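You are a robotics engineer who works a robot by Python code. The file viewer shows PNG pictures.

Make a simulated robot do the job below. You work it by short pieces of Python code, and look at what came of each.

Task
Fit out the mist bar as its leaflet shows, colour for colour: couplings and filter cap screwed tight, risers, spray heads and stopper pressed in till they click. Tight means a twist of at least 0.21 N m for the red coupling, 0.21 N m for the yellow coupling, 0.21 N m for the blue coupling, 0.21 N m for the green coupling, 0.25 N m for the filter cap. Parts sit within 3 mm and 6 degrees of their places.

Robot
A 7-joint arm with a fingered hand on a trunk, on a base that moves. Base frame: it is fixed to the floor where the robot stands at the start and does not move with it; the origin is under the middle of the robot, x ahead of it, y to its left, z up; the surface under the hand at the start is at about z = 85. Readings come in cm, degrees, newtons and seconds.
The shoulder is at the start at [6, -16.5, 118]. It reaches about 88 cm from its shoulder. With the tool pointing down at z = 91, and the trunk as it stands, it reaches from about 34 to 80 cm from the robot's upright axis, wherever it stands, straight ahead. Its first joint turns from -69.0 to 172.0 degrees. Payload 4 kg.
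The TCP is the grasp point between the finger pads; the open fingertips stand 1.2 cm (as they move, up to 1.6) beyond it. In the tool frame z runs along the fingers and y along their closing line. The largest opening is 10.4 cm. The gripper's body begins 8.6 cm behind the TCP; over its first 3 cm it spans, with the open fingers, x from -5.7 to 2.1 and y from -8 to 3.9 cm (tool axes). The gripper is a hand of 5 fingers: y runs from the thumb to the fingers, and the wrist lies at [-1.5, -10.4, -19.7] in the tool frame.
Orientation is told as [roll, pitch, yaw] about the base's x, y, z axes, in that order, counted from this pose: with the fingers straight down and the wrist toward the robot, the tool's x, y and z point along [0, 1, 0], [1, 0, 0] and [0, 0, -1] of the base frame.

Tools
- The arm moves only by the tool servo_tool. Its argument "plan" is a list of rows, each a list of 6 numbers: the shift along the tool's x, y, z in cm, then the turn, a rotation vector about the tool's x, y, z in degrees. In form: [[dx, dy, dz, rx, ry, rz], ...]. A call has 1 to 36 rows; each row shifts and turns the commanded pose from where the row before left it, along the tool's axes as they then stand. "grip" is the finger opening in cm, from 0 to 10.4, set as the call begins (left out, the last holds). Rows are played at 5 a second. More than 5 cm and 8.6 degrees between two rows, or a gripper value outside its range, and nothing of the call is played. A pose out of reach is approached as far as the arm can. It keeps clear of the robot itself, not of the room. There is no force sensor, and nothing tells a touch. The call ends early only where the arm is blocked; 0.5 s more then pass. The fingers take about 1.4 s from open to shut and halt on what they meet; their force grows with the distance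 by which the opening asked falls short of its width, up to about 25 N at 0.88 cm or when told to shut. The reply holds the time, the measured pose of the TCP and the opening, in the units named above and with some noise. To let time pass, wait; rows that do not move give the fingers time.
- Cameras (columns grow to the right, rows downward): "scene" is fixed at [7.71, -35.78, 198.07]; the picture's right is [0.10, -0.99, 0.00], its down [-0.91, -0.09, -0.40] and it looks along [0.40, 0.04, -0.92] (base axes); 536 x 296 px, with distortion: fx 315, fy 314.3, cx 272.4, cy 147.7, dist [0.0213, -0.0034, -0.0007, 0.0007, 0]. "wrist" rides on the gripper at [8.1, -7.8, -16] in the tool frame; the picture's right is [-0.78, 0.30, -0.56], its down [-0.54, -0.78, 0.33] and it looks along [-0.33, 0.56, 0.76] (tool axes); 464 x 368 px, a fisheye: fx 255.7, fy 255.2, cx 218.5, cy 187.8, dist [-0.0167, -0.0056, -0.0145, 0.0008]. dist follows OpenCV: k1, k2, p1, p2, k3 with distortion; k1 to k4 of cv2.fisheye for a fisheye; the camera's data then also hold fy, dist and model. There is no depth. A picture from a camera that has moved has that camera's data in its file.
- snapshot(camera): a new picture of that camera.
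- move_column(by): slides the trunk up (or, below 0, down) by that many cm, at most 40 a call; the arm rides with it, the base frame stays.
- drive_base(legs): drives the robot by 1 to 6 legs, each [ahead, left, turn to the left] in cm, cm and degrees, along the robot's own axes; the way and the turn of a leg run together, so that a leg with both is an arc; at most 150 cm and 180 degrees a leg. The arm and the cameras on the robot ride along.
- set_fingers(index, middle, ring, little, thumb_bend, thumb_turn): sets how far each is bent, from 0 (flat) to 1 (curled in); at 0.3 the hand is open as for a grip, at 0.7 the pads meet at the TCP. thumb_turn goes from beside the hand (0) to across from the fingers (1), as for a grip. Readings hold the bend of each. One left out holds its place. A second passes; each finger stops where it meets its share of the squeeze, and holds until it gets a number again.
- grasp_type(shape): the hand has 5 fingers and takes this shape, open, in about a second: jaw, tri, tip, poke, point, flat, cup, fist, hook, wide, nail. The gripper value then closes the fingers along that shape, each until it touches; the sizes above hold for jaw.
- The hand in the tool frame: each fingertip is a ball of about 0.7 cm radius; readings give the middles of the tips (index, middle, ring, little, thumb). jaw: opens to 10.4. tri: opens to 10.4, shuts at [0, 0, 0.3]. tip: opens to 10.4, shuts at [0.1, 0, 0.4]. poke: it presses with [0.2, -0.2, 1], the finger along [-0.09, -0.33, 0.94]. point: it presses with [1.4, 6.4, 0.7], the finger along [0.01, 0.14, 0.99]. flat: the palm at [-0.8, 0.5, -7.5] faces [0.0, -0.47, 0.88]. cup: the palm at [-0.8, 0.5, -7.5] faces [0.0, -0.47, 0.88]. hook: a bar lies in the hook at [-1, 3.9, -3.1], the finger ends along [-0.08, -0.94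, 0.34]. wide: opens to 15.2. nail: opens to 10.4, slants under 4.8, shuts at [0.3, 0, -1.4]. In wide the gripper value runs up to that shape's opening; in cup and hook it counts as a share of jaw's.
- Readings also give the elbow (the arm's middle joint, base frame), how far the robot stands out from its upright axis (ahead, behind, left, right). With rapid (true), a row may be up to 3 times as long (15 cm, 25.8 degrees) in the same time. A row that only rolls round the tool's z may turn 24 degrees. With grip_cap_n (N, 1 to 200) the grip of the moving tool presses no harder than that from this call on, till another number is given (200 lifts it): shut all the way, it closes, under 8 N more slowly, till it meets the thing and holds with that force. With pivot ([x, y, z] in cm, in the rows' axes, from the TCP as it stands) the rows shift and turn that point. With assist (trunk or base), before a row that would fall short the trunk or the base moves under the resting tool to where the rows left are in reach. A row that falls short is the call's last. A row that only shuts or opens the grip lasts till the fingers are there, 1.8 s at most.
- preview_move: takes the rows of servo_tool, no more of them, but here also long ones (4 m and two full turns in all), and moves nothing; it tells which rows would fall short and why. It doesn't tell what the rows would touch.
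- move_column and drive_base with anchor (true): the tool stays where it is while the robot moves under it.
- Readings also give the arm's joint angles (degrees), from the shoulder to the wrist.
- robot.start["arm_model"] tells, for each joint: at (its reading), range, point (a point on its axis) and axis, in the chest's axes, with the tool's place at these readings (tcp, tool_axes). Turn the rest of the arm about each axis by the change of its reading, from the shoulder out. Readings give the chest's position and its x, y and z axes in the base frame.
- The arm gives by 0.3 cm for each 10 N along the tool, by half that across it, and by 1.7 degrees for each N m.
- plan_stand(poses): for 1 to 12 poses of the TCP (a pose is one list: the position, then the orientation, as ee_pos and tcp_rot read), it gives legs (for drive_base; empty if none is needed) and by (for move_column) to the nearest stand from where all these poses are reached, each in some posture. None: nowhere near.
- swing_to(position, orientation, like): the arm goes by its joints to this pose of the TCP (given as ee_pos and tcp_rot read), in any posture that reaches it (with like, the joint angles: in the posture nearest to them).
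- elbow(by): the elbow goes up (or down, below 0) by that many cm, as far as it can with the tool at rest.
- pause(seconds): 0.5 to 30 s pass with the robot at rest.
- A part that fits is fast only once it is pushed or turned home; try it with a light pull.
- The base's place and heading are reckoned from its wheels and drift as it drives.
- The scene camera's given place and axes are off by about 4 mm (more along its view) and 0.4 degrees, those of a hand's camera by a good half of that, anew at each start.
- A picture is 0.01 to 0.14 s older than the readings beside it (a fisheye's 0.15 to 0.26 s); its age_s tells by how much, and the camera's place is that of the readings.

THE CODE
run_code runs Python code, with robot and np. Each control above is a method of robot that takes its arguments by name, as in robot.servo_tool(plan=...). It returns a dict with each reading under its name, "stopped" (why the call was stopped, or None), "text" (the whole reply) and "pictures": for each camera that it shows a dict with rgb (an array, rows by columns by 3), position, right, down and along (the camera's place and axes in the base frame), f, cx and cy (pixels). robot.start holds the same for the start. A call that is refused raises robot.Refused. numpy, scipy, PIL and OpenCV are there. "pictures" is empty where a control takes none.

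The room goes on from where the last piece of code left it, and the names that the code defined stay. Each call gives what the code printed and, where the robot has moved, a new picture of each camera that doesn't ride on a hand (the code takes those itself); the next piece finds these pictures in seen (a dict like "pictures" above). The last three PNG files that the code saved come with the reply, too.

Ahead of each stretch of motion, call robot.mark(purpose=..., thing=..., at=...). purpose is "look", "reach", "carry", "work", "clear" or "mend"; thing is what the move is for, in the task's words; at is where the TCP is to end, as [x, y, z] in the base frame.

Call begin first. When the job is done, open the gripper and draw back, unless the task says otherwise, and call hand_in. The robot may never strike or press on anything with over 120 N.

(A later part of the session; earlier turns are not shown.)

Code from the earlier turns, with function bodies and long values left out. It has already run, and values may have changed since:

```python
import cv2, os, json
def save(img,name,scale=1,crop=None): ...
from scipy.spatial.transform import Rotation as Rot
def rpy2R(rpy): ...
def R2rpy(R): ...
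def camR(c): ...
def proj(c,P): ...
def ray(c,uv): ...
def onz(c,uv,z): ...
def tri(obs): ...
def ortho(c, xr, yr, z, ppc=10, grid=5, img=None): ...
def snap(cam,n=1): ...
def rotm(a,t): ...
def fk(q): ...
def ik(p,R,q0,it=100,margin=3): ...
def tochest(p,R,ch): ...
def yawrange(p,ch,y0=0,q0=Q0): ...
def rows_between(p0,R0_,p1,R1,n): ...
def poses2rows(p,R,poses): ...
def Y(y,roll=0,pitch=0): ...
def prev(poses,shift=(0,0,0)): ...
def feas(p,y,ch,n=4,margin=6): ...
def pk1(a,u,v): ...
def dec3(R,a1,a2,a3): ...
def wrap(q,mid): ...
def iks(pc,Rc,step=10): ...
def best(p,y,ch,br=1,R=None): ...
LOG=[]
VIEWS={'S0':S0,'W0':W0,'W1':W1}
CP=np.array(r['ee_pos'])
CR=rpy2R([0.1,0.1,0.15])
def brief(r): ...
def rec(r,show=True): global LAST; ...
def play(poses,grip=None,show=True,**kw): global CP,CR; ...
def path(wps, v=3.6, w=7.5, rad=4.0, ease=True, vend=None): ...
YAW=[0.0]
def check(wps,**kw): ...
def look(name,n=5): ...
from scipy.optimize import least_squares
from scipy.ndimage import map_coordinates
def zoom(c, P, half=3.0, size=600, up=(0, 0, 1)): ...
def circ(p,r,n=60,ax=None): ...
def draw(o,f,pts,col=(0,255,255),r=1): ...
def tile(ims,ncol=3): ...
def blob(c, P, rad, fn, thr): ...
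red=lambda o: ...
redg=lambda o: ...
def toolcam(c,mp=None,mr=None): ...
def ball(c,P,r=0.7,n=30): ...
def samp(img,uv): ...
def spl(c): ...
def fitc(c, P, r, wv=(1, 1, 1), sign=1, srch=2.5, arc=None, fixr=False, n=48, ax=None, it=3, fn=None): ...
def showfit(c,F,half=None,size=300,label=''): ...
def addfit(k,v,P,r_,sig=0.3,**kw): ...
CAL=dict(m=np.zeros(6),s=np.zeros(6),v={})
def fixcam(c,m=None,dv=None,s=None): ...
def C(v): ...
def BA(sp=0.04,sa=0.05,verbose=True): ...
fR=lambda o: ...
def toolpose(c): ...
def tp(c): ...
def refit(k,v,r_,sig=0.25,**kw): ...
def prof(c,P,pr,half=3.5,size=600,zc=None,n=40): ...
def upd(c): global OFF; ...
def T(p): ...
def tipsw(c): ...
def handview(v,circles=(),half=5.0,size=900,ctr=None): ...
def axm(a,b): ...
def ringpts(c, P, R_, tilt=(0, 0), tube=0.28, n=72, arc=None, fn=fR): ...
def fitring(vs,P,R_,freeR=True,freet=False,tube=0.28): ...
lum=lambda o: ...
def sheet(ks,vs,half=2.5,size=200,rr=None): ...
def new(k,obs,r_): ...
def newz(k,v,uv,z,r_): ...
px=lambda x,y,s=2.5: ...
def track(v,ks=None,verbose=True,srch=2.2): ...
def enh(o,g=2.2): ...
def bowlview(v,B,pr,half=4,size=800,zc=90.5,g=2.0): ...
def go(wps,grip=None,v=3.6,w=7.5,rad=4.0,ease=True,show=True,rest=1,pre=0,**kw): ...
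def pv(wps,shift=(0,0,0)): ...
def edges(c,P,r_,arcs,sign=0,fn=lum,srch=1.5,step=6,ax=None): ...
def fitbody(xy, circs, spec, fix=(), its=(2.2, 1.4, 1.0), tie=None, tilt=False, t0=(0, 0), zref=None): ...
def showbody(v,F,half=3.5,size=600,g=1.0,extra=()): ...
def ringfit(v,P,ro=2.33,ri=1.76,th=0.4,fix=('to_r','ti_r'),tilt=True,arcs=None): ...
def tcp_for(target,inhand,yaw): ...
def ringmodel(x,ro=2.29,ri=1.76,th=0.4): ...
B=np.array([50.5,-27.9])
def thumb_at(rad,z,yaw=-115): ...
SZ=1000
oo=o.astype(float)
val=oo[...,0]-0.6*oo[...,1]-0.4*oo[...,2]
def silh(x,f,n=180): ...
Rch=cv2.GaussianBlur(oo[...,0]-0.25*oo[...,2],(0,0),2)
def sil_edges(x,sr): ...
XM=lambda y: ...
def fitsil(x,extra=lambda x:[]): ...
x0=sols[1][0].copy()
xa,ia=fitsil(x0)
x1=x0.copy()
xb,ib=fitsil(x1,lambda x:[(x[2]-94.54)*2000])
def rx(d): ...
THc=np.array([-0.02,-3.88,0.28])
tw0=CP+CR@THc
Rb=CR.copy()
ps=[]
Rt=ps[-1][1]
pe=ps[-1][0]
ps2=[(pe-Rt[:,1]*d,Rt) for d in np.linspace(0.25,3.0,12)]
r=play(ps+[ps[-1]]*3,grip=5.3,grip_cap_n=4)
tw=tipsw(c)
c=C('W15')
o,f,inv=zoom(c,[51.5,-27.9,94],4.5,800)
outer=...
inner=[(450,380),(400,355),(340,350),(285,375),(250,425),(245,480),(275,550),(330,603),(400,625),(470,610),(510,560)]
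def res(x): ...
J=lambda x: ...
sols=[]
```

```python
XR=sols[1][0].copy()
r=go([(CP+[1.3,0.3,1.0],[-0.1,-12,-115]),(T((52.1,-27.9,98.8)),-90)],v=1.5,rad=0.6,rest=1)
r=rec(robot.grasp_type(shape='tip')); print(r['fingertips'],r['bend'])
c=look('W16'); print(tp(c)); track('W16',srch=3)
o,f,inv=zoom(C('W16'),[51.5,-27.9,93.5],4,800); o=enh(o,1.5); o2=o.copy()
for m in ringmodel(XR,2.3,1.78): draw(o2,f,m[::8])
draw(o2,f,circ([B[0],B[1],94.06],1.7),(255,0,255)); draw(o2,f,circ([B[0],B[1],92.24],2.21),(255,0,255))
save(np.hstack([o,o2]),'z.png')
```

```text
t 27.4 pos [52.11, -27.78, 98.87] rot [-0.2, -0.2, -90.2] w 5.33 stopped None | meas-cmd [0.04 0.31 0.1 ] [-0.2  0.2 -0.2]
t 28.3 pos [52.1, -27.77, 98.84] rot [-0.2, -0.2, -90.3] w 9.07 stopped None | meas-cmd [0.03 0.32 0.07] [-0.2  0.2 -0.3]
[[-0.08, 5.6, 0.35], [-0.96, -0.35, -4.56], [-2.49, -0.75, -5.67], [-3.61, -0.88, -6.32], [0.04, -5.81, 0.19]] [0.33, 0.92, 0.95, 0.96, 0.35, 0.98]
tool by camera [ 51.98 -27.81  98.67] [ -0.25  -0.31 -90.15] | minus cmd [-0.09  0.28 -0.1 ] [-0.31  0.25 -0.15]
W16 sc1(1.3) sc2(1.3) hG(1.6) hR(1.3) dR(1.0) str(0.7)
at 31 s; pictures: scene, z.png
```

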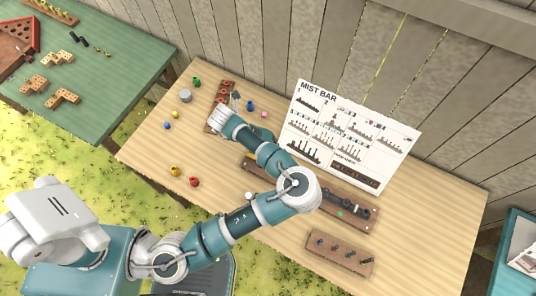

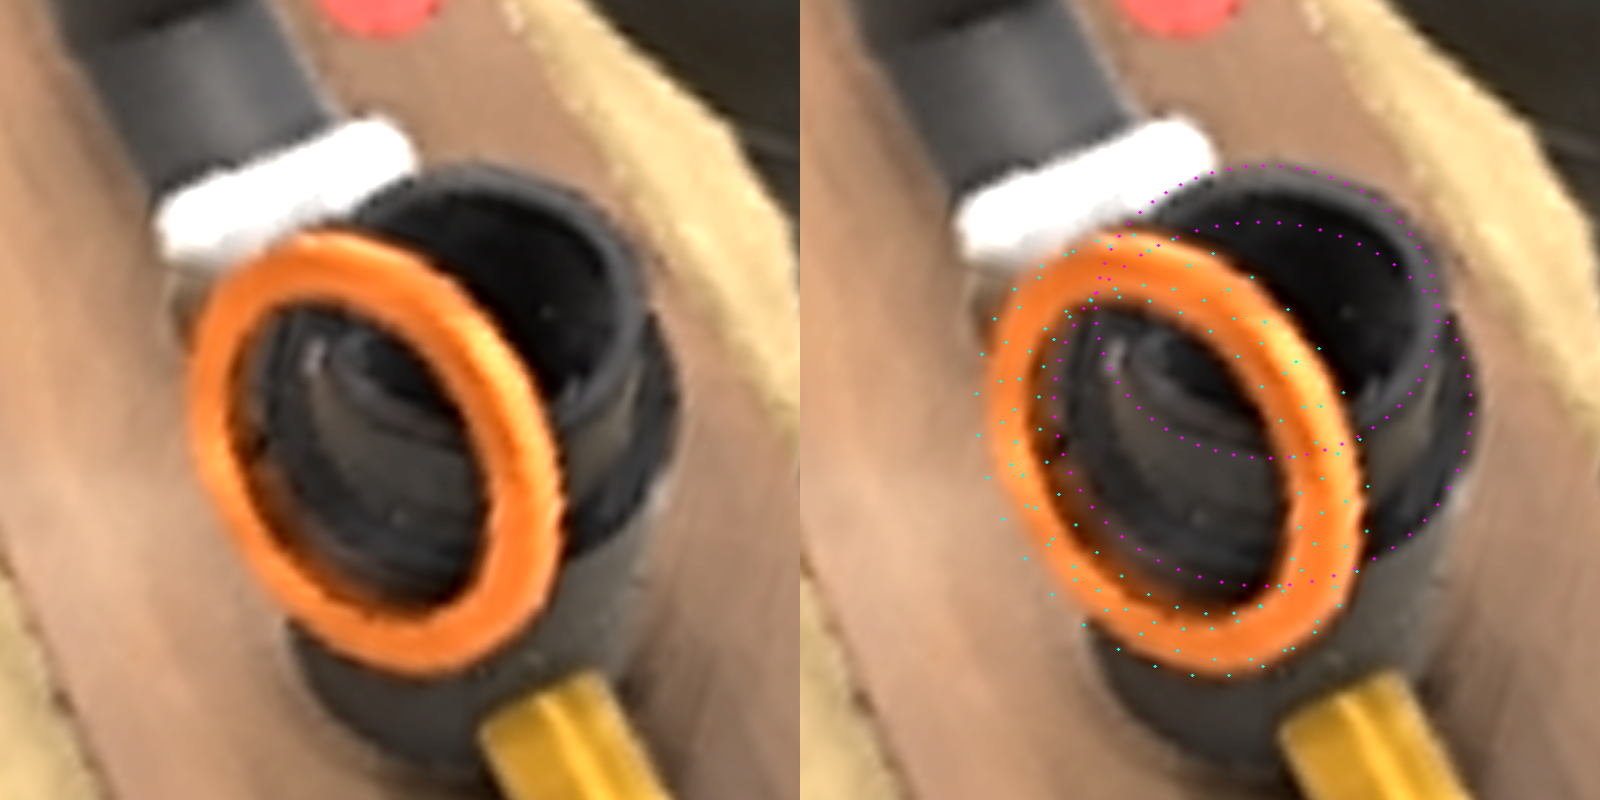

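```python
track('W15',srch=3); BA(sp=0.09,sa=0.07,verbose=False); print({v:np.round(CAL['v'][v],2) for v in ['W15','W16']},np.round(CAL['m'],2))
FB=fitbody(B,{'sh':[92.24,2.21],'top':[94.06,1.7],'in':[94.06,1.27],'base':[86.78,2.21]},
 [('W8','sh',[(-95,95)],-1),('W8','top',[(-70,70),(165,200)],0),('W8','in',[(-70,70)],-1),('W8','base',[(-80,-20),(55,80)],-1),
  ('W7','sh',[(-80,130)],-1),('W7','top',[(10,130)],0),('W7','base',[(-10,80)],-1),('W16','sh',[(35,120)],-1),('W16','top',[(100,190)],-1),('W16','base',[(-70,-10)],-1),
  ('W9','sh',[(-80,20)],-1),('W9','top',[(100,260)],-1)],its=(2,1.2,1),tie=lambda d:[d['top'][0]-d['in'][0]])
B=FB['xy'].copy()
def ringsil(vs,x,ro=2.3,ri=1.78,th=0.4,masks=None,srs=(30,18,12),extra=lambda x:[],half=3.2,chk=35):
    Z={}
    for v in vs:
        o,f,_=zoom(C(v),x[:3],half,1000); oo=o.astype(float)
        Z[v]=(o,f,cv2.GaussianBlur(oo[...,0]-0.25*oo[...,2],(0,0),2),oo[...,0]-0.6*oo[...,1]-0.4*oo[...,2])
    def sil(x,f):
        M=[f(m).astype(np.float32) for m in ringmodel(x,ro,ri,th)]
        ok,inter=cv2.intersectConvexConvex(cv2.convexHull(M[2]),cv2.convexHull(M[3]))
        return cv2.convexHull(np.vstack(M[:2])).reshape(-1,2),inter.reshape(-1,2)
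    for sr in srs:
        ED={}
        for v in vs:
            o,f,Rch,val=Z[v]; ED[v]=[]
            for k,poly in enumerate(sil(x,f)):
                pp=np.vstack([poly,poly[:1]]); d=np.r_[0,np.cumsum(np.linalg.norm(np.diff(pp,axis=0),axis=1))]; u=np.arange(0,d[-1],18)
                g=lambda u:np.c_[np.interp(u%d[-1],d,pp[:,0]),np.interp(u%d[-1],d,pp[:,1])]
                Q=g(u); Tn=g(u+8)-g(u-8); N=np.c_[Tn[:,1],-Tn[:,0]]; N/=np.linalg.norm(N,axis=1)[:,None]; N*=np.sign(((Q-poly.mean(0))*N).sum(1))[:,None]*(1 if k==0 else -1)
                s=np.arange(-sr-6,sr+6.1,1.0); P_=Q[:,None]+s[None,:,None]*N[:,None]; a=map_coordinates(Rch,[P_[...,1],P_[...,0]],order=1); gr=np.abs(a[:,:-12]-a[:,12:])
                b=map_coordinates(val,[P_[...,1],P_[...,0]],order=1); gb=b[:,:-12]-b[:,12:]
                sc=gr*(gb>0)+np.maximum(gb,0)
                j=sc.argmax(1); E=Q+s[6:-6][j][:,None]*N; ins=map_coordinates(val,[(E-14*N)[:,1],(E-14*N)[:,0]],order=1)
                ok=(sc.max(1)>16)&(j>0)&(j<sc.shape[1]-1)&(ins>chk)
                if masks and v in masks: ok&=masks[v](E,k)
                ED[v].append(E[ok])
        def res(x):
            out=[]
            for v in vs:
                for poly,E in zip(sil(x,Z[v][1]),ED[v]): out+=[cv2.pointPolygonTest(poly,(float(e[0]),float(e[1])),True) for e in E]
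            return np.r_[out,extra(x)]
        J=lambda x:np.array([(res(x+e)-res(x-e))/(2*e.sum()) for e in np.diag([.01,.01,.01,.3,.3])]).T
        o_=least_squares(res,x,x_scale=[.1,.1,.1,3,3],jac=J,loss='soft_l1',f_scale=3,max_nfev=30); x=o_.x
    ims=[]
    for v in vs:
        im=enh(Z[v][0],1.4)
        for poly in sil(x,Z[v][1]): cv2.polylines(im,[poly.astype(np.int32)],True,(0,255,255),1)
        for e in np.vstack(ED[v]): cv2.circle(im,tuple(int(a) for a in e),2,(255,255,255),-1)
        ims.append(cv2.resize(im,(700,700),interpolation=cv2.INTER_AREA))
    print('ring',np.round(x[:3],2),'normal',np.round(axm(*x[3:])[:,2],3),'e %.1f'%np.median(np.abs(o_.fun)))
    return x,ims
xa,ia=ringsil(['W16'],XR); xb,ib=ringsil(['W15','W16'],xa)
save(tile(ia+ib,3),'z.png')
```

```text
W15 sc1(0.9) sc2(1.3) hR(1.4) dR(0.9) str(1.3)
{'W15': array([ 0.01, -0.05, -0.08, -0.01, -0.02, -0.  ]), 'W16': array([ 0.11, -0.01,  0.01,  0.  , -0.02,  0.01])} [-0.11 -0.13  0.24 -0.09  0.04  0.01]
xy [ 50.513 -27.849] sd [0.009 0.011] {'sh': (92.31, 2.2), 'top': (94.09, 1.71), 'in': (94.09, 1.27), 'base': (86.87, 2.22)} tilt [ 0. -0.] e 0.31
ring [ 52.13 -27.91  93.  ] normal [ 0.905 -0.062  0.42 ] e 2.9
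ring [ 52.14 -27.92  93.03] normal [ 0.905 -0.05   0.421] e 3.1
at 31 s; pictures: none, as the robot has not moved
```

View /workdir/runs/start0/z.png

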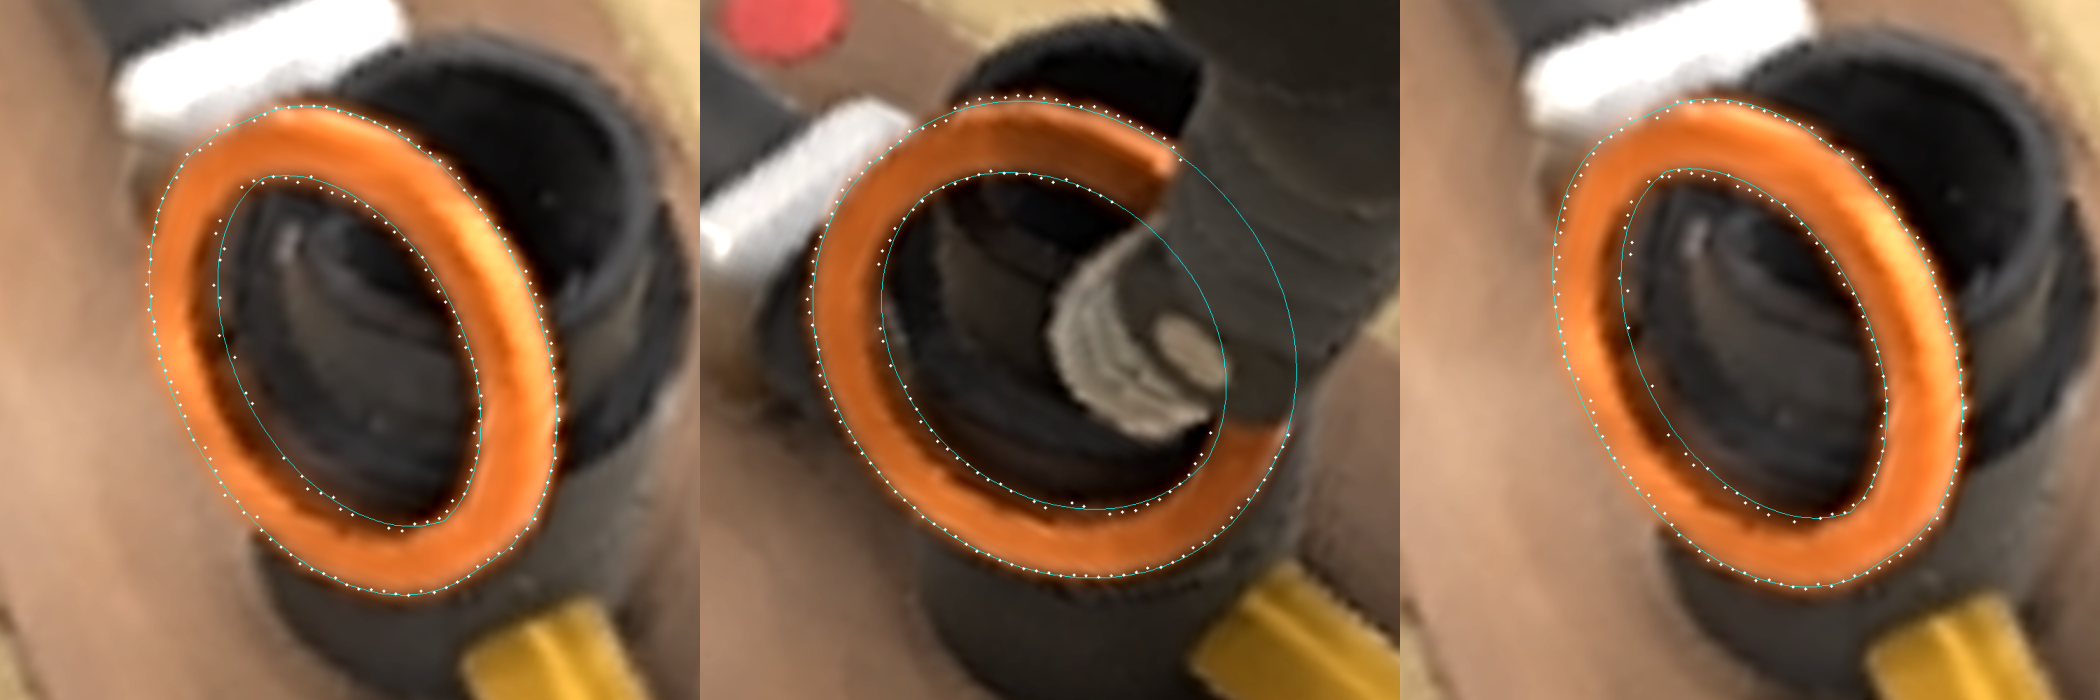

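```python
XR=xb.copy(); NR=axm(*XR[3:])[:,2]
def ry(d): return Rot.from_euler('y',d,degrees=True).as_matrix()
def rz(d): return Rot.from_euler('z',d,degrees=True).as_matrix()
def slerp(Ra,Rb,t): return Ra@Rot.from_rotvec(Rot.from_matrix(Ra.T@Rb).as_rotvec()*t).as_matrix()
def chain(poses,dang=25):
    out=[]; p0,R0_=CP,CR
    for p,R in poses:
        n=max(1,int(np.ceil(np.degrees(Rot.from_matrix(R0_.T@R).magnitude())/dang)))
        out+=[(p0+(np.array(p)-p0)*i/n,slerp(R0_,R,i/n)) for i in range(1,n+1)]; p0,R0_=np.array(p,float),R
    return out
def pvp(poses): return robot.preview_move(plan=poses2rows(CP,CR,chain(poses)))['text'].split('\nfingertips at')[0]
CH=np.array([6.39,4.74,LAST['chest position'][2],0.16]); print(LAST['chest position'],LAST['joint angles'])
def lean(b): return rz(-3.5)@ry(b)@Y(-90)
for b in (0,10,20,30):
    print('pick',b,pvp([(XR[:3]+[0,0,0.4],lean(b)),(XR[:3]+[0.5,0,4],lean(b))])[:110])
for b in (0,15):
  for psi in (60,30,0,-30,-60,-90):
    Rp=rz(psi)@lean(b-65); bb=best((B[0],B[1],94),0,CH,R=Rp)
    print(b,psi,None if bb is None else (round(bb[0]),np.round(bb[1])),pvp([(XR[:3]+[0.5,0,4],lean(0)),((B[0],B[1],97),Rp),((B[0],B[1],93),Rp)])[:100])
```

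```text
[6.32, 4.74, 118.08] [117.0, 59.8, -122.1, 115.4, -104.7, 106.4, -39.6]
pick 0 every row is in reach
pick 10 every row is in reach
pick 20 every row is in reach
pick 30 every row is in reach
0 60 (24, array([-24., 116., -37., 120., 101.,  46.,  66.])) every row is in reach
0 30 (8, array([ 14.,  97., -61., 136., 150.,  59.,  16.])) would fall short: row 4, 5 (row 4: joint 3, 4, 5 at its end (1 is at the shoulder); short by 0.5 cm 
0 0 (0, array([ 16.,  72., -53., 138., 164., 102.,  -2.])) would fall short: row 4, 5 (row 4: joint 3, 4, 5 at its end (1 is at the shoulder); short by 0.4 cm 
0 -30 None every row is in reach
0 -60 None every row is in reach
0 -90 None every row is in reach
15 60 (19, array([  99.,  107., -122.,  125., -136.,   16.,  -83.])) every row is in reach
15 30 None would fall short: row 5 (row 5: joint 3, 5 at its end (1 is at the shoulder); short by 3.9 cm and 2.
15 0 (5, array([ -53.,  133.,   11.,  139., -152.,   89.,   36.])) every row is in reach
15 -30 (2, array([ 105.,   49., -134.,  127., -125.,  113.,   41.])) every row is in reach
15 -60 (5, array([ 108.,   36., -137.,  107.,  -93.,  110.,   56.])) every row is in reach
15 -90 (3, array([ 107.,   29., -144.,   85.,  -67.,  108.,   61.])) every row is in reach
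at 39 s; pictures: scene
```

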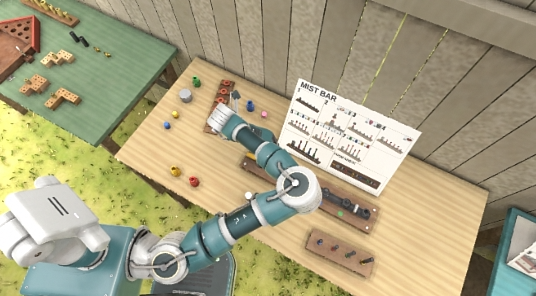

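```python
def smooth(poses,v=3.0,w=7.5,rest=0):
    # poses: full (p,R) waypoints; even steps with an eased start and end
    P=[(CP.copy(),CR.copy())]+[(np.array(p,float),R) for p,R in poses]
    seg=[max(np.linalg.norm(b[0]-a[0])/v,np.degrees(Rot.from_matrix(a[1].T@b[1]).magnitude())/w,1e-6) for a,b in zip(P,P[1:])]
    s=np.r_[0,np.cumsum(seg)]; L=s[-1]; n=max(1,int(np.ceil(L+(1.2 if L>0.6 else 0)))); wt=np.ones(n)
    if n>=3: wt[0]=0.55; wt[-1]=0.4
    if n>=5: wt[-2]=0.85
    out=[]
    for u in np.cumsum(wt)/wt.sum()*L:
        i=min(np.searchsorted(s,u-1e-9)-1,len(seg)-1); i=max(i,0); t=(u-s[i])/seg[i]
        out.append((P[i][0]+(P[i+1][0]-P[i][0])*t,slerp(P[i][1],P[i+1][1],t)))
    return out+[out[-1]]*rest
def gof(poses,grip=None,v=3.0,w=7.5,rest=3,pre=0,**kw):
    ps=[(CP.copy(),CR.copy())]*pre+smooth(poses,v,w,rest)
    t=robot.preview_move(plan=poses2rows(CP,CR,ps))['text']
    if not t.startswith('every row is in reach'): raise RuntimeError(t)
    r=play(ps,grip,**kw); YAW[0]=wrap(R2rpy(CR)[2],YAW[0]); return r
OFF=np.array([0.02,0.24,0.04]); PIN=np.array([0,-0.1,0.35]); Rk=lean(30); pk=XR[:3]-Rk@PIN
for psi in (0,-30): print(psi,pvp([(pk,Rk),(pk+[0.6,0,4],Rk),((B[0],B[1],97),rz(psi)@lean(-35)),((B[0],B[1],93),rz(psi)@lean(-35))])[:100])
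r=gof([(T(pk+[0.9,0,2.2]),Rk),(T(pk),Rk)],grip=6.0,v=1.6); print(r['fingertips'],r['joint angles'])
c=look('W17',3); print(tp(c)); print(np.round(tipsw(c)[[0,4]],2))
o,f,_=zoom(C('W17'),XR[:3],4.8,900); o=enh(o,1.4)
for m in ringmodel(XR,2.3,1.76)[:2]: draw(o,f,m[::8])
for t in tipsw(c)[[0,4]]: draw(o,f,ball(C('W17'),t),(255,255,0))
save(o,'z.png')
```

```text
0 every row is in reach
-30 every row is in reach
t 44.6 pos [52.34, -27.94, 93.43] rot [-30.0, -0.1, -93.6] w 6.07 stopped None | meas-cmd [0.05 0.34 0.13] [-0.1   0.01 -0.1 ]
[[-0.02, 3.69, 0.43], [-0.91, -0.38, -4.74], [-2.55, -0.76, -5.53], [-3.68, -0.79, -6.01], [0.01, -3.8, 0.28]] [106.0, 45.0, -125.4, 88.8, -89.2, 111.6, -58.6]
tool by camera [ 52.43 -28.01  93.36] [-29.94  -0.13 -93.52] | minus cmd [0.14 0.27 0.06] [-0.13 -0.05 -0.02]
[[ 51.98 -31.68  93.  ]
 [ 52.54 -24.21  93.1 ]]
at 45 s; pictures: scene, z.png
```

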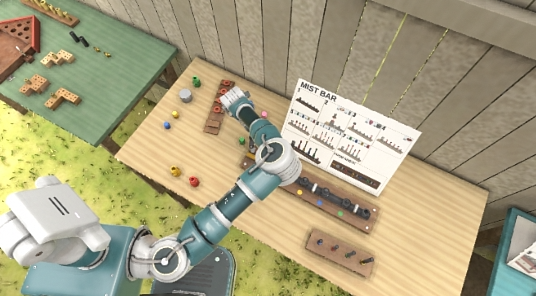

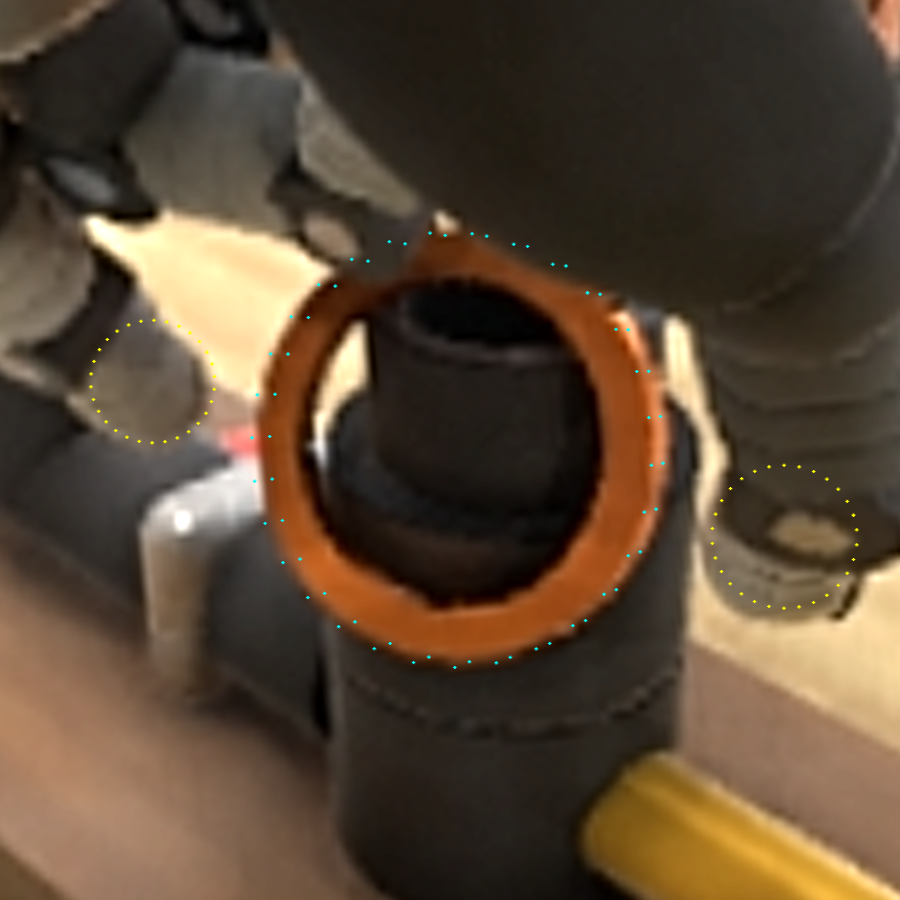

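```python
r=play([(CP,CR)],grip=0,grip_cap_n=3); print(r['fingertips'])
if 3.6<r['width']<4.9:
    r=gof([(CP+[0.7,0,1.0],CR),(CP+[0.7,0,4.0],CR)],v=1.3); print(r['fingertips'])
c=look('W18',4); print(tp(c)); p,R=toolpose(c)
o,f,_=zoom(C('W18'),p+R@PIN,4.8,900); o=enh(o,1.4)
for t in tipsw(c)[[0,4]]: draw(o,f,ball(C('W18'),t),(255,255,0))
save(o,'z.png')
```

```text
t 45.9 pos [52.34, -27.94, 93.44] rot [-30.0, -0.1, -93.5] w 4.14 stopped None | meas-cmd [0.05 0.34 0.14] [-0.1   0.01 -0.  ]
[[0.07, 2.62, 0.45], [-0.9, -0.45, -5.01], [-2.51, -0.76, -5.8], [-3.68, -0.82, -6.44], [-0.02, -3.0, 0.38]]
t 47.7 pos [52.91, -28.1, 97.56] rot [-29.9, -0.2, -93.6] w 4.12 stopped None | meas-cmd [-0.08  0.18  0.26] [-0.21 -0.09 -0.1 ]
[[0.07, 2.62, 0.45], [-0.92, -0.43, -5.19], [-2.49, -0.72, -5.98], [-3.6, -0.75, -6.67], [-0.02, -3.0, 0.38]]
tool by camera [ 53.04 -27.96  97.34] [-29.84  -0.13 -93.5 ] | minus cmd [0.05 0.31 0.04] [-0.14 -0.15  0.  ]
at 48 s; pictures: scene, z.png
```

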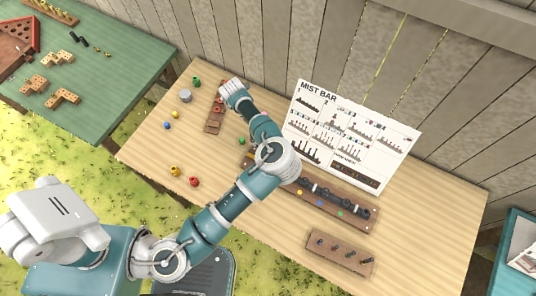

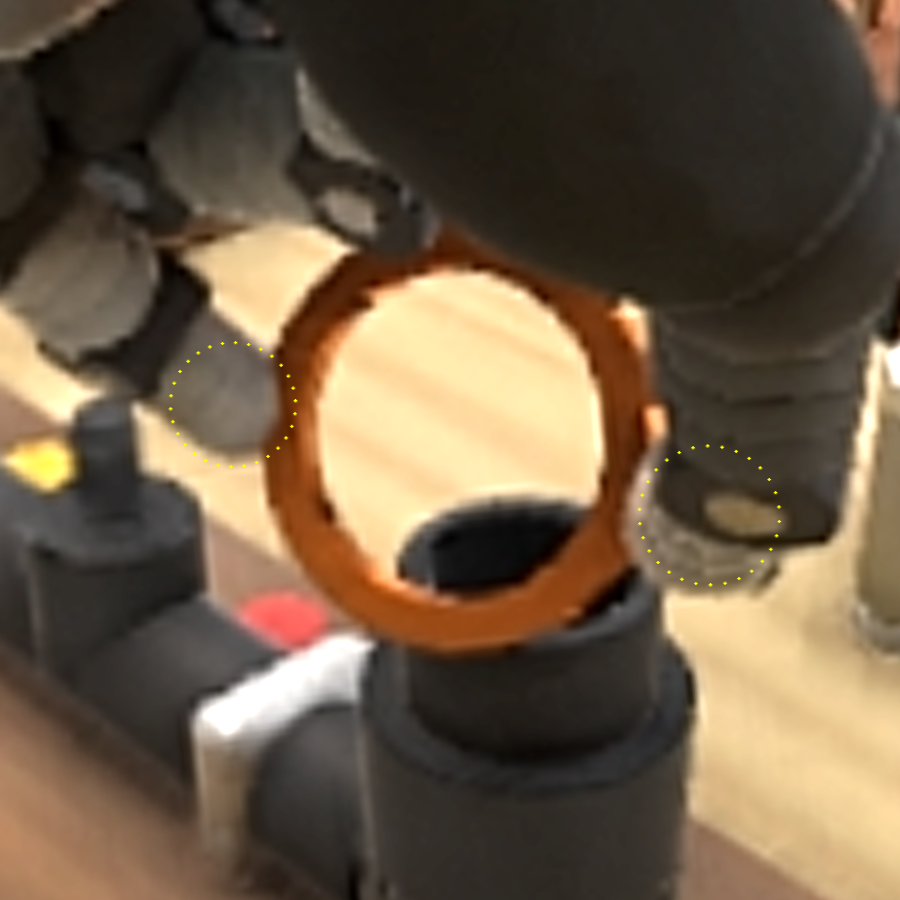

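```python
def segd(E,a,b):
    t=np.clip(((E-a)@(b-a))/((b-a)@(b-a)),0,1); return np.linalg.norm(E-(a+t[:,None]*(b-a)),axis=1)
THEN=(np.array([(570,700),(585,630),(635,575),(695,535),(680,480),(675,420),(720,360),(1160,360),(1160,920),(800,920),(750,720),(600,780),(565,745)])/2.5).astype(np.float32)
def free(v,E,grow=0):
    c=VIEWS[v]
    if c['model']!='fisheye': return np.ones(len(E),bool)
    tc=fixcam(toolcam(c)); tp_=c['tips']; U=proj(tc,tp_); ok=np.array([cv2.pointPolygonTest(THEN,(float(e[0]),float(e[1])),True)<-0.5-grow for e in E],bool)
    sc=255/np.linalg.norm(tp_-tc['position'],axis=1)
    ok&=segd(E,U[4],np.array([238,288.]))>0.98*sc[4]+grow
    for i in (0,1):
        if tp_[i][2]>-2: ok&=segd(E,U[i],proj(tc,tp_[i]+[0,1.2,-3.0]))>0.85*sc[i]+grow
        else: ok&=np.linalg.norm(E-proj(tc,np.array([-0.9,0.7,-3.9])),axis=1)>17
    return ok
def ringfit2(groups,dims,freed=False,its=(2.5,1.6,1.1),prior=None,step=5,redthr=25):
    # groups: [(views, x5)], dims: ro, ri, th
    x=np.r_[dims,np.concatenate([g[1] for g in groups])].astype(float); x0=x.copy(); cams={v:C(v) for g in groups for v in g[0]}
    SP=[(0,+1,[(100,260)]),(0,-1,[(-80,80)]),(1,+1,[(-80,80)]),(1,-1,[(100,260)])]
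    for sr in its:
        D=[]
        for gi,g in enumerate(groups):
            y=x[3+5*gi:8+5*gi]; A=axm(*y[3:])
            for v in g[0]:
                c=cams[v]; sg=np.sign((c['position']-y[:3])@A[:,2])
                for ri_,h,arcs in SP:
                    U,E,N=edges(c,y[:3]+A[:,2]*h*sg*x[2]/2,x[ri_],arcs,0,srch=sr,step=step,ax=A)
                    if not len(U): continue
                    s_=1 if ri_==0 else -1; qi=samp(spl(c),E-s_*1.5*N); qo=samp(spl(c),E+s_*2*N)
                    rn=lambda q:(q[:,0]-0.6*q[:,1]-0.4*q[:,2])
                    ok=free(v,E)&(rn(qi)>redthr)&(rn(qi)>rn(qo))
                    D.append((v,gi,ri_,h*sg,U[ok],E[ok],N[ok]))
        def res(z):
            out=[]
            for v,gi,ri_,h,U,E,N in D:
                if len(U)==0: continue
                y=z[3+5*gi:8+5*gi]; A=axm(*y[3:]); out.append(((proj(cams[v],y[:3]+A[:,2]*h*z[2]/2+z[ri_]*U@A.T)-E)*N).sum(1))
            return np.r_[np.concatenate(out),(z[:3]-x0[:3])*(0.1 if freed else 300),(z[3:]-x0[3:])*0.01,prior(z) if prior else []]
        o=least_squares(res,x,loss='soft_l1',f_scale=0.25); x=o.x
    sd=np.sqrt(np.diag(np.linalg.inv(o.jac.T@o.jac)))*0.5
    print('dims',np.round(x[:3],3),'e %.2f'%(1.5*np.median(np.abs(o.fun))))
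    outs=[x[3+5*i:8+5*i] for i in range(len(groups))]; ims=[]
    for i,(g,y) in enumerate(zip(groups,outs)):
        print(g[0],np.round(y[:3],2),'normal',np.round(axm(*y[3:])[:,2],3),'sd',np.round(sd[3+5*i:8+5*i],2))
        for v in g[0]:
            im,f,_=zoom(cams[v],y[:3],x[0]*1.35,600); im=enh(im,1.3)
            for m in ringmodel(y,*x[:3]): draw(im,f,m[::8])
            for d in D:
                if d[0]==v and len(d[5]): draw(im,f,cams[v]['position']+ray(cams[v],d[5])*20,(255,255,255))
            ims.append(im)
    return x[:3],outs,ims
track('W17',srch=3); track('W18',srch=3)
dims,outs,ims=ringfit2([(['W3'],np.r_[65.52,-5.91,86.45,0,0]),(['W4'],np.r_[65.52,-5.91,86.45,0,0]),(['W16'],XR),(['W17'],XR)],[2.3,1.77,0.4],True,
   prior=lambda z:np.r_[z[6:8]*3,z[11:13]*3,(z[3:6]-z[8:11])*5,(z[5]-86.45)*5,(z[13:16]-z[18:21])*5,(z[16:18]-z[21:23])*2])
DIMO=dims
p,R=toolpose(VIEWS['W18']); p17,R17=toolpose(VIEWS['W17']); n0=R@R17.T@axm(*outs[3][3:])[:,2]
def n2t(n): a=np.cross([0,0,1],n); return np.degrees(a/np.linalg.norm(a)*np.arccos(n[2]))[:2]
_,o2,im2=ringfit2([(['W18'],np.r_[p+R@R17.T@(outs[3][:3]-p17),n2t(n0)])],DIMO)
print('before: in tool',np.round(R17.T@(outs[3][:3]-p17),2),np.round(R17.T@axm(*outs[3][3:])[:,2],3)); print('now: in tool',np.round(R.T@(o2[0][:3]-p),2),np.round(R.T@axm(*o2[0][3:])[:,2],3))
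save(tile(ims+im2,3),'z.png')
```

```text
W17 hG(0.4)
W18 dR(1.1) str(0.7)
dims [ 2.33   1.75  -0.015] e 0.26
['W3'] [65.59 -5.97 86.48] normal [0. 0. 1.] sd [0.04 0.05 0.11 0.16 0.16]
['W4'] [65.56 -5.93 86.51] normal [-0.  0.  1.] sd [0.05 0.06 0.11 0.17 0.17]
['W16'] [ 52.32 -27.9   93.16] normal [ 0.905 -0.057  0.421] sd [0.05 0.05 0.12 0.66 0.49]
['W17'] [ 52.24 -27.89  93.17] normal [ 0.905 -0.057  0.421] sd [0.11 0.05 0.07 0.69 0.54]
dims [ 2.33   1.75  -0.015] e 0.29
['W18'] [ 52.67 -27.89  97.1 ] normal [ 0.904 -0.144  0.402] sd [0.14 0.05 0.1  1.81 1.11]
before: in tool [-0.08 -0.1   0.27] [ 0.576  0.002 -0.818]
now: in tool [-0.21 -0.05  0.4 ] [ 0.591  0.09  -0.802]
at 48 s; pictures: z.png
```

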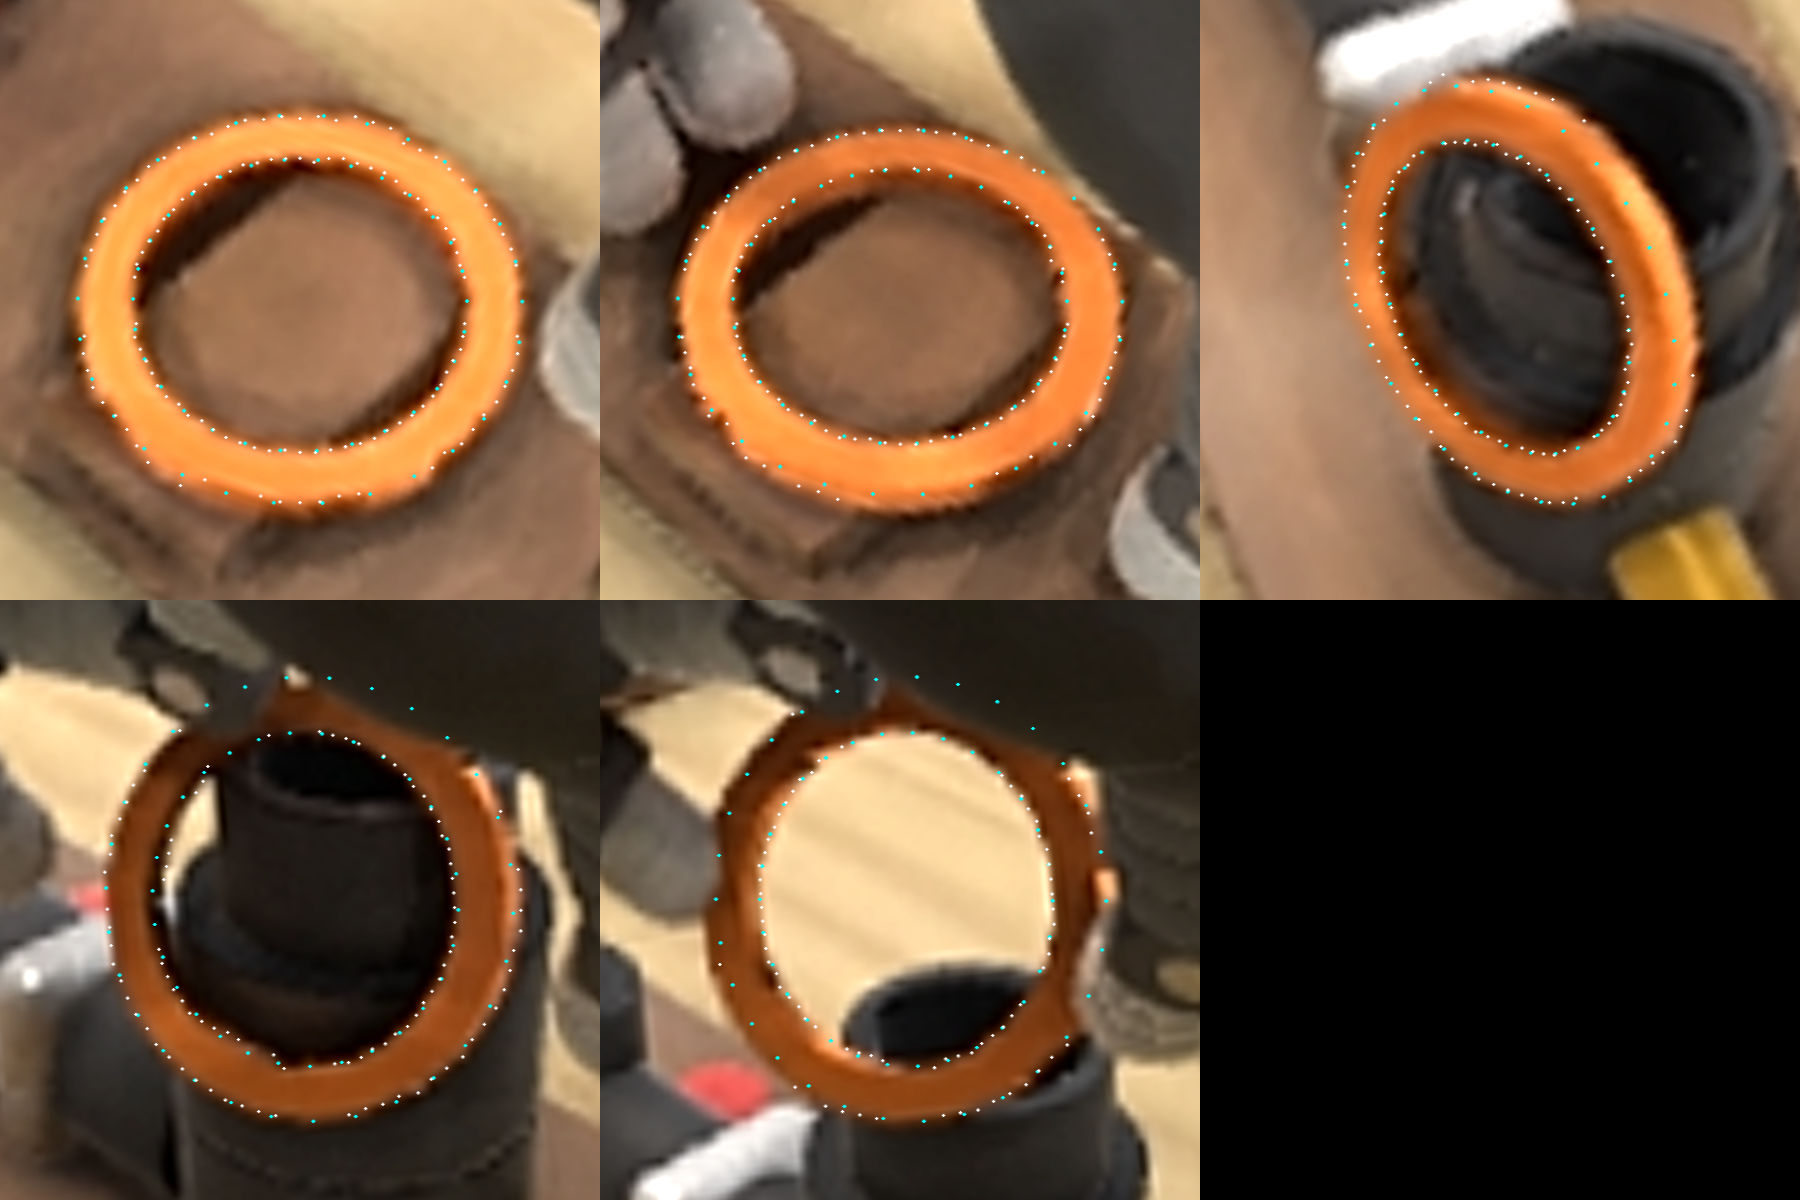

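```python
DIMO=np.array([2.3,1.78,0.4])
for th in (0.3,0.4,0.5):
    _,o2,im2=ringfit2([(['W18'],np.r_[p+R@[-0.08,-0.1,0.35],n2t(n0)])],[2.3,1.78,th],redthr=15)
    print(th,'now: in tool',np.round(R.T@(o2[0][:3]-p),2),np.round(R.T@axm(*o2[0][3:])[:,2],3))
    if th==0.4: keep=(o2,im2)
xs,ims=ringsil(['W18'],keep[0][0],chk=15,srs=(18,12)); print('sil: in tool',np.round(R.T@(xs[:3]-p),2),np.round(R.T@axm(*xs[3:])[:,2],3))
save(np.hstack([cv2.resize(keep[1][0],(700,700)),ims[0]]),'z.png')
```

```text
dims [2.3   1.779 0.3  ] e 0.30
['W18'] [ 52.73 -27.88  97.14] normal [ 0.895 -0.097  0.435] sd [0.13 0.05 0.09 1.56 1.08]
0.3 now: in tool [-0.18 -0.07  0.34] [ 0.564  0.043 -0.825]
dims [2.3  1.78 0.4 ] e 0.27
['W18'] [ 52.68 -27.89  97.11] normal [ 0.897 -0.074  0.436] sd [0.11 0.04 0.08 1.39 0.97]
0.4 now: in tool [-0.2  -0.05  0.38] [ 0.564  0.02  -0.826]
dims [2.3  1.78 0.5 ] e 0.26
['W18'] [ 52.65 -27.9   97.1 ] normal [ 0.901 -0.052  0.431] sd [0.13 0.05 0.09 1.48 0.97]
0.5 now: in tool [-0.22 -0.04  0.41] [ 0.568 -0.002 -0.823]
ring [ 52.63 -27.91  97.08] normal [ 0.9   -0.068  0.43 ] e 2.3
sil: in tool [-0.23 -0.03  0.43] [ 0.569  0.014 -0.822]
at 48 s; pictures: z.png
```

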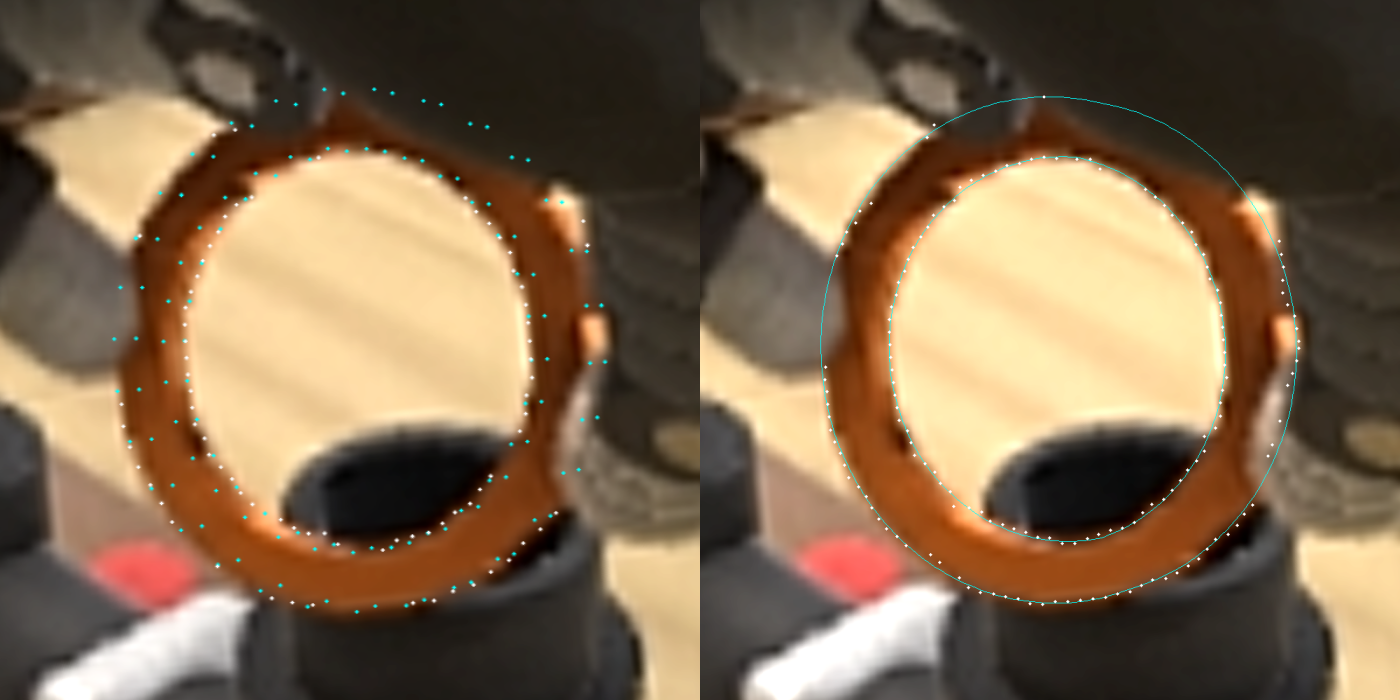

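```python
NH=np.array([0.567,0.012,-0.824]); NH/=np.linalg.norm(NH); IHc=np.array([-0.13,-0.12,0.25])
def level(R,nh):
    n=R@nh; a=np.cross(n,[0,0,1]); s=np.linalg.norm(a)
    return R if s<1e-9 else Rot.from_rotvec(a/s*np.arccos(np.clip(n[2],-1,1))).as_matrix()@R
Rp=level(rz(-20)@lean(-34.5),NH)
ZT=94.09
r=gof([(T(np.r_[B,96.6]-Rp@IHc),Rp),(T(np.r_[B,ZT+0.55]-Rp@IHc),Rp)],v=1.5,rest=4); print(r['fingertips'],r['joint angles'],r['elbow'])
c=look('W19',8); print(tp(c)); track('W19',srch=3); p,R=toolpose(c)
_,o2,im2=ringfit2([(['W19'],np.r_[p+R@IHc,0,0])],DIMO,redthr=15); print('in tool',np.round(R.T@(o2[0][:3]-p),2),np.round(R.T@axm(*o2[0][3:])[:,2],3))
o,f,_=zoom(C('W19'),np.r_[B,ZT],3.4,900); o=enh(o,1.6); o1=o.copy()
draw(o1,f,circ(np.r_[B,ZT],1.71),(255,0,255)); draw(o1,f,circ(np.r_[B,ZT],1.27),(255,0,255)); draw(o1,f,circ(np.r_[B,92.31],2.2),(0,255,0)); draw(o1,f,circ(np.r_[B,86.87],2.21),(0,255,0))
for m in ringmodel(o2[0],*DIMO): draw(o1,f,m[::6])
save(np.hstack([o,o1]),'z.png'); save(c['rgb'],'w.png',2)
```

```text
t 51.0 pos [50.3, -27.85, 94.97] rot [34.4, -0.5, -113.2] w 3.89 stopped None | meas-cmd [-0.11  0.33  0.09] [0.22 0.05 0.3 ]
[[0.07, 2.62, 0.45], [-0.9, -0.33, -5.25], [-2.48, -0.63, -6.05], [-3.78, -0.72, -6.74], [-0.02, -3.0, 0.38]] [110.5, 58.4, -129.4, 129.7, -122.7, 108.4, 15.1] [30.6, -39.42, 123.3]
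tool by camera [ 50.37 -27.83  94.9 ] [  34.42   -0.49 -113.16] | minus cmd [-0.04  0.35  0.02] [0.22 0.03 0.34]
W19 sc1(0.7) sc2(0.8) hR(0.6) stp(0.2)
dims [2.3  1.78 0.4 ] e 0.32
['W19'] [ 50.45 -27.84  94.4 ] normal [0.063 0.088 0.994] sd [0.01 0.05 0.12 1.4  1.18]
in tool [-0.22 -0.03  0.46] [ 0.581 -0.097 -0.808]
at 51 s; pictures: scene, z.png, w.png
```

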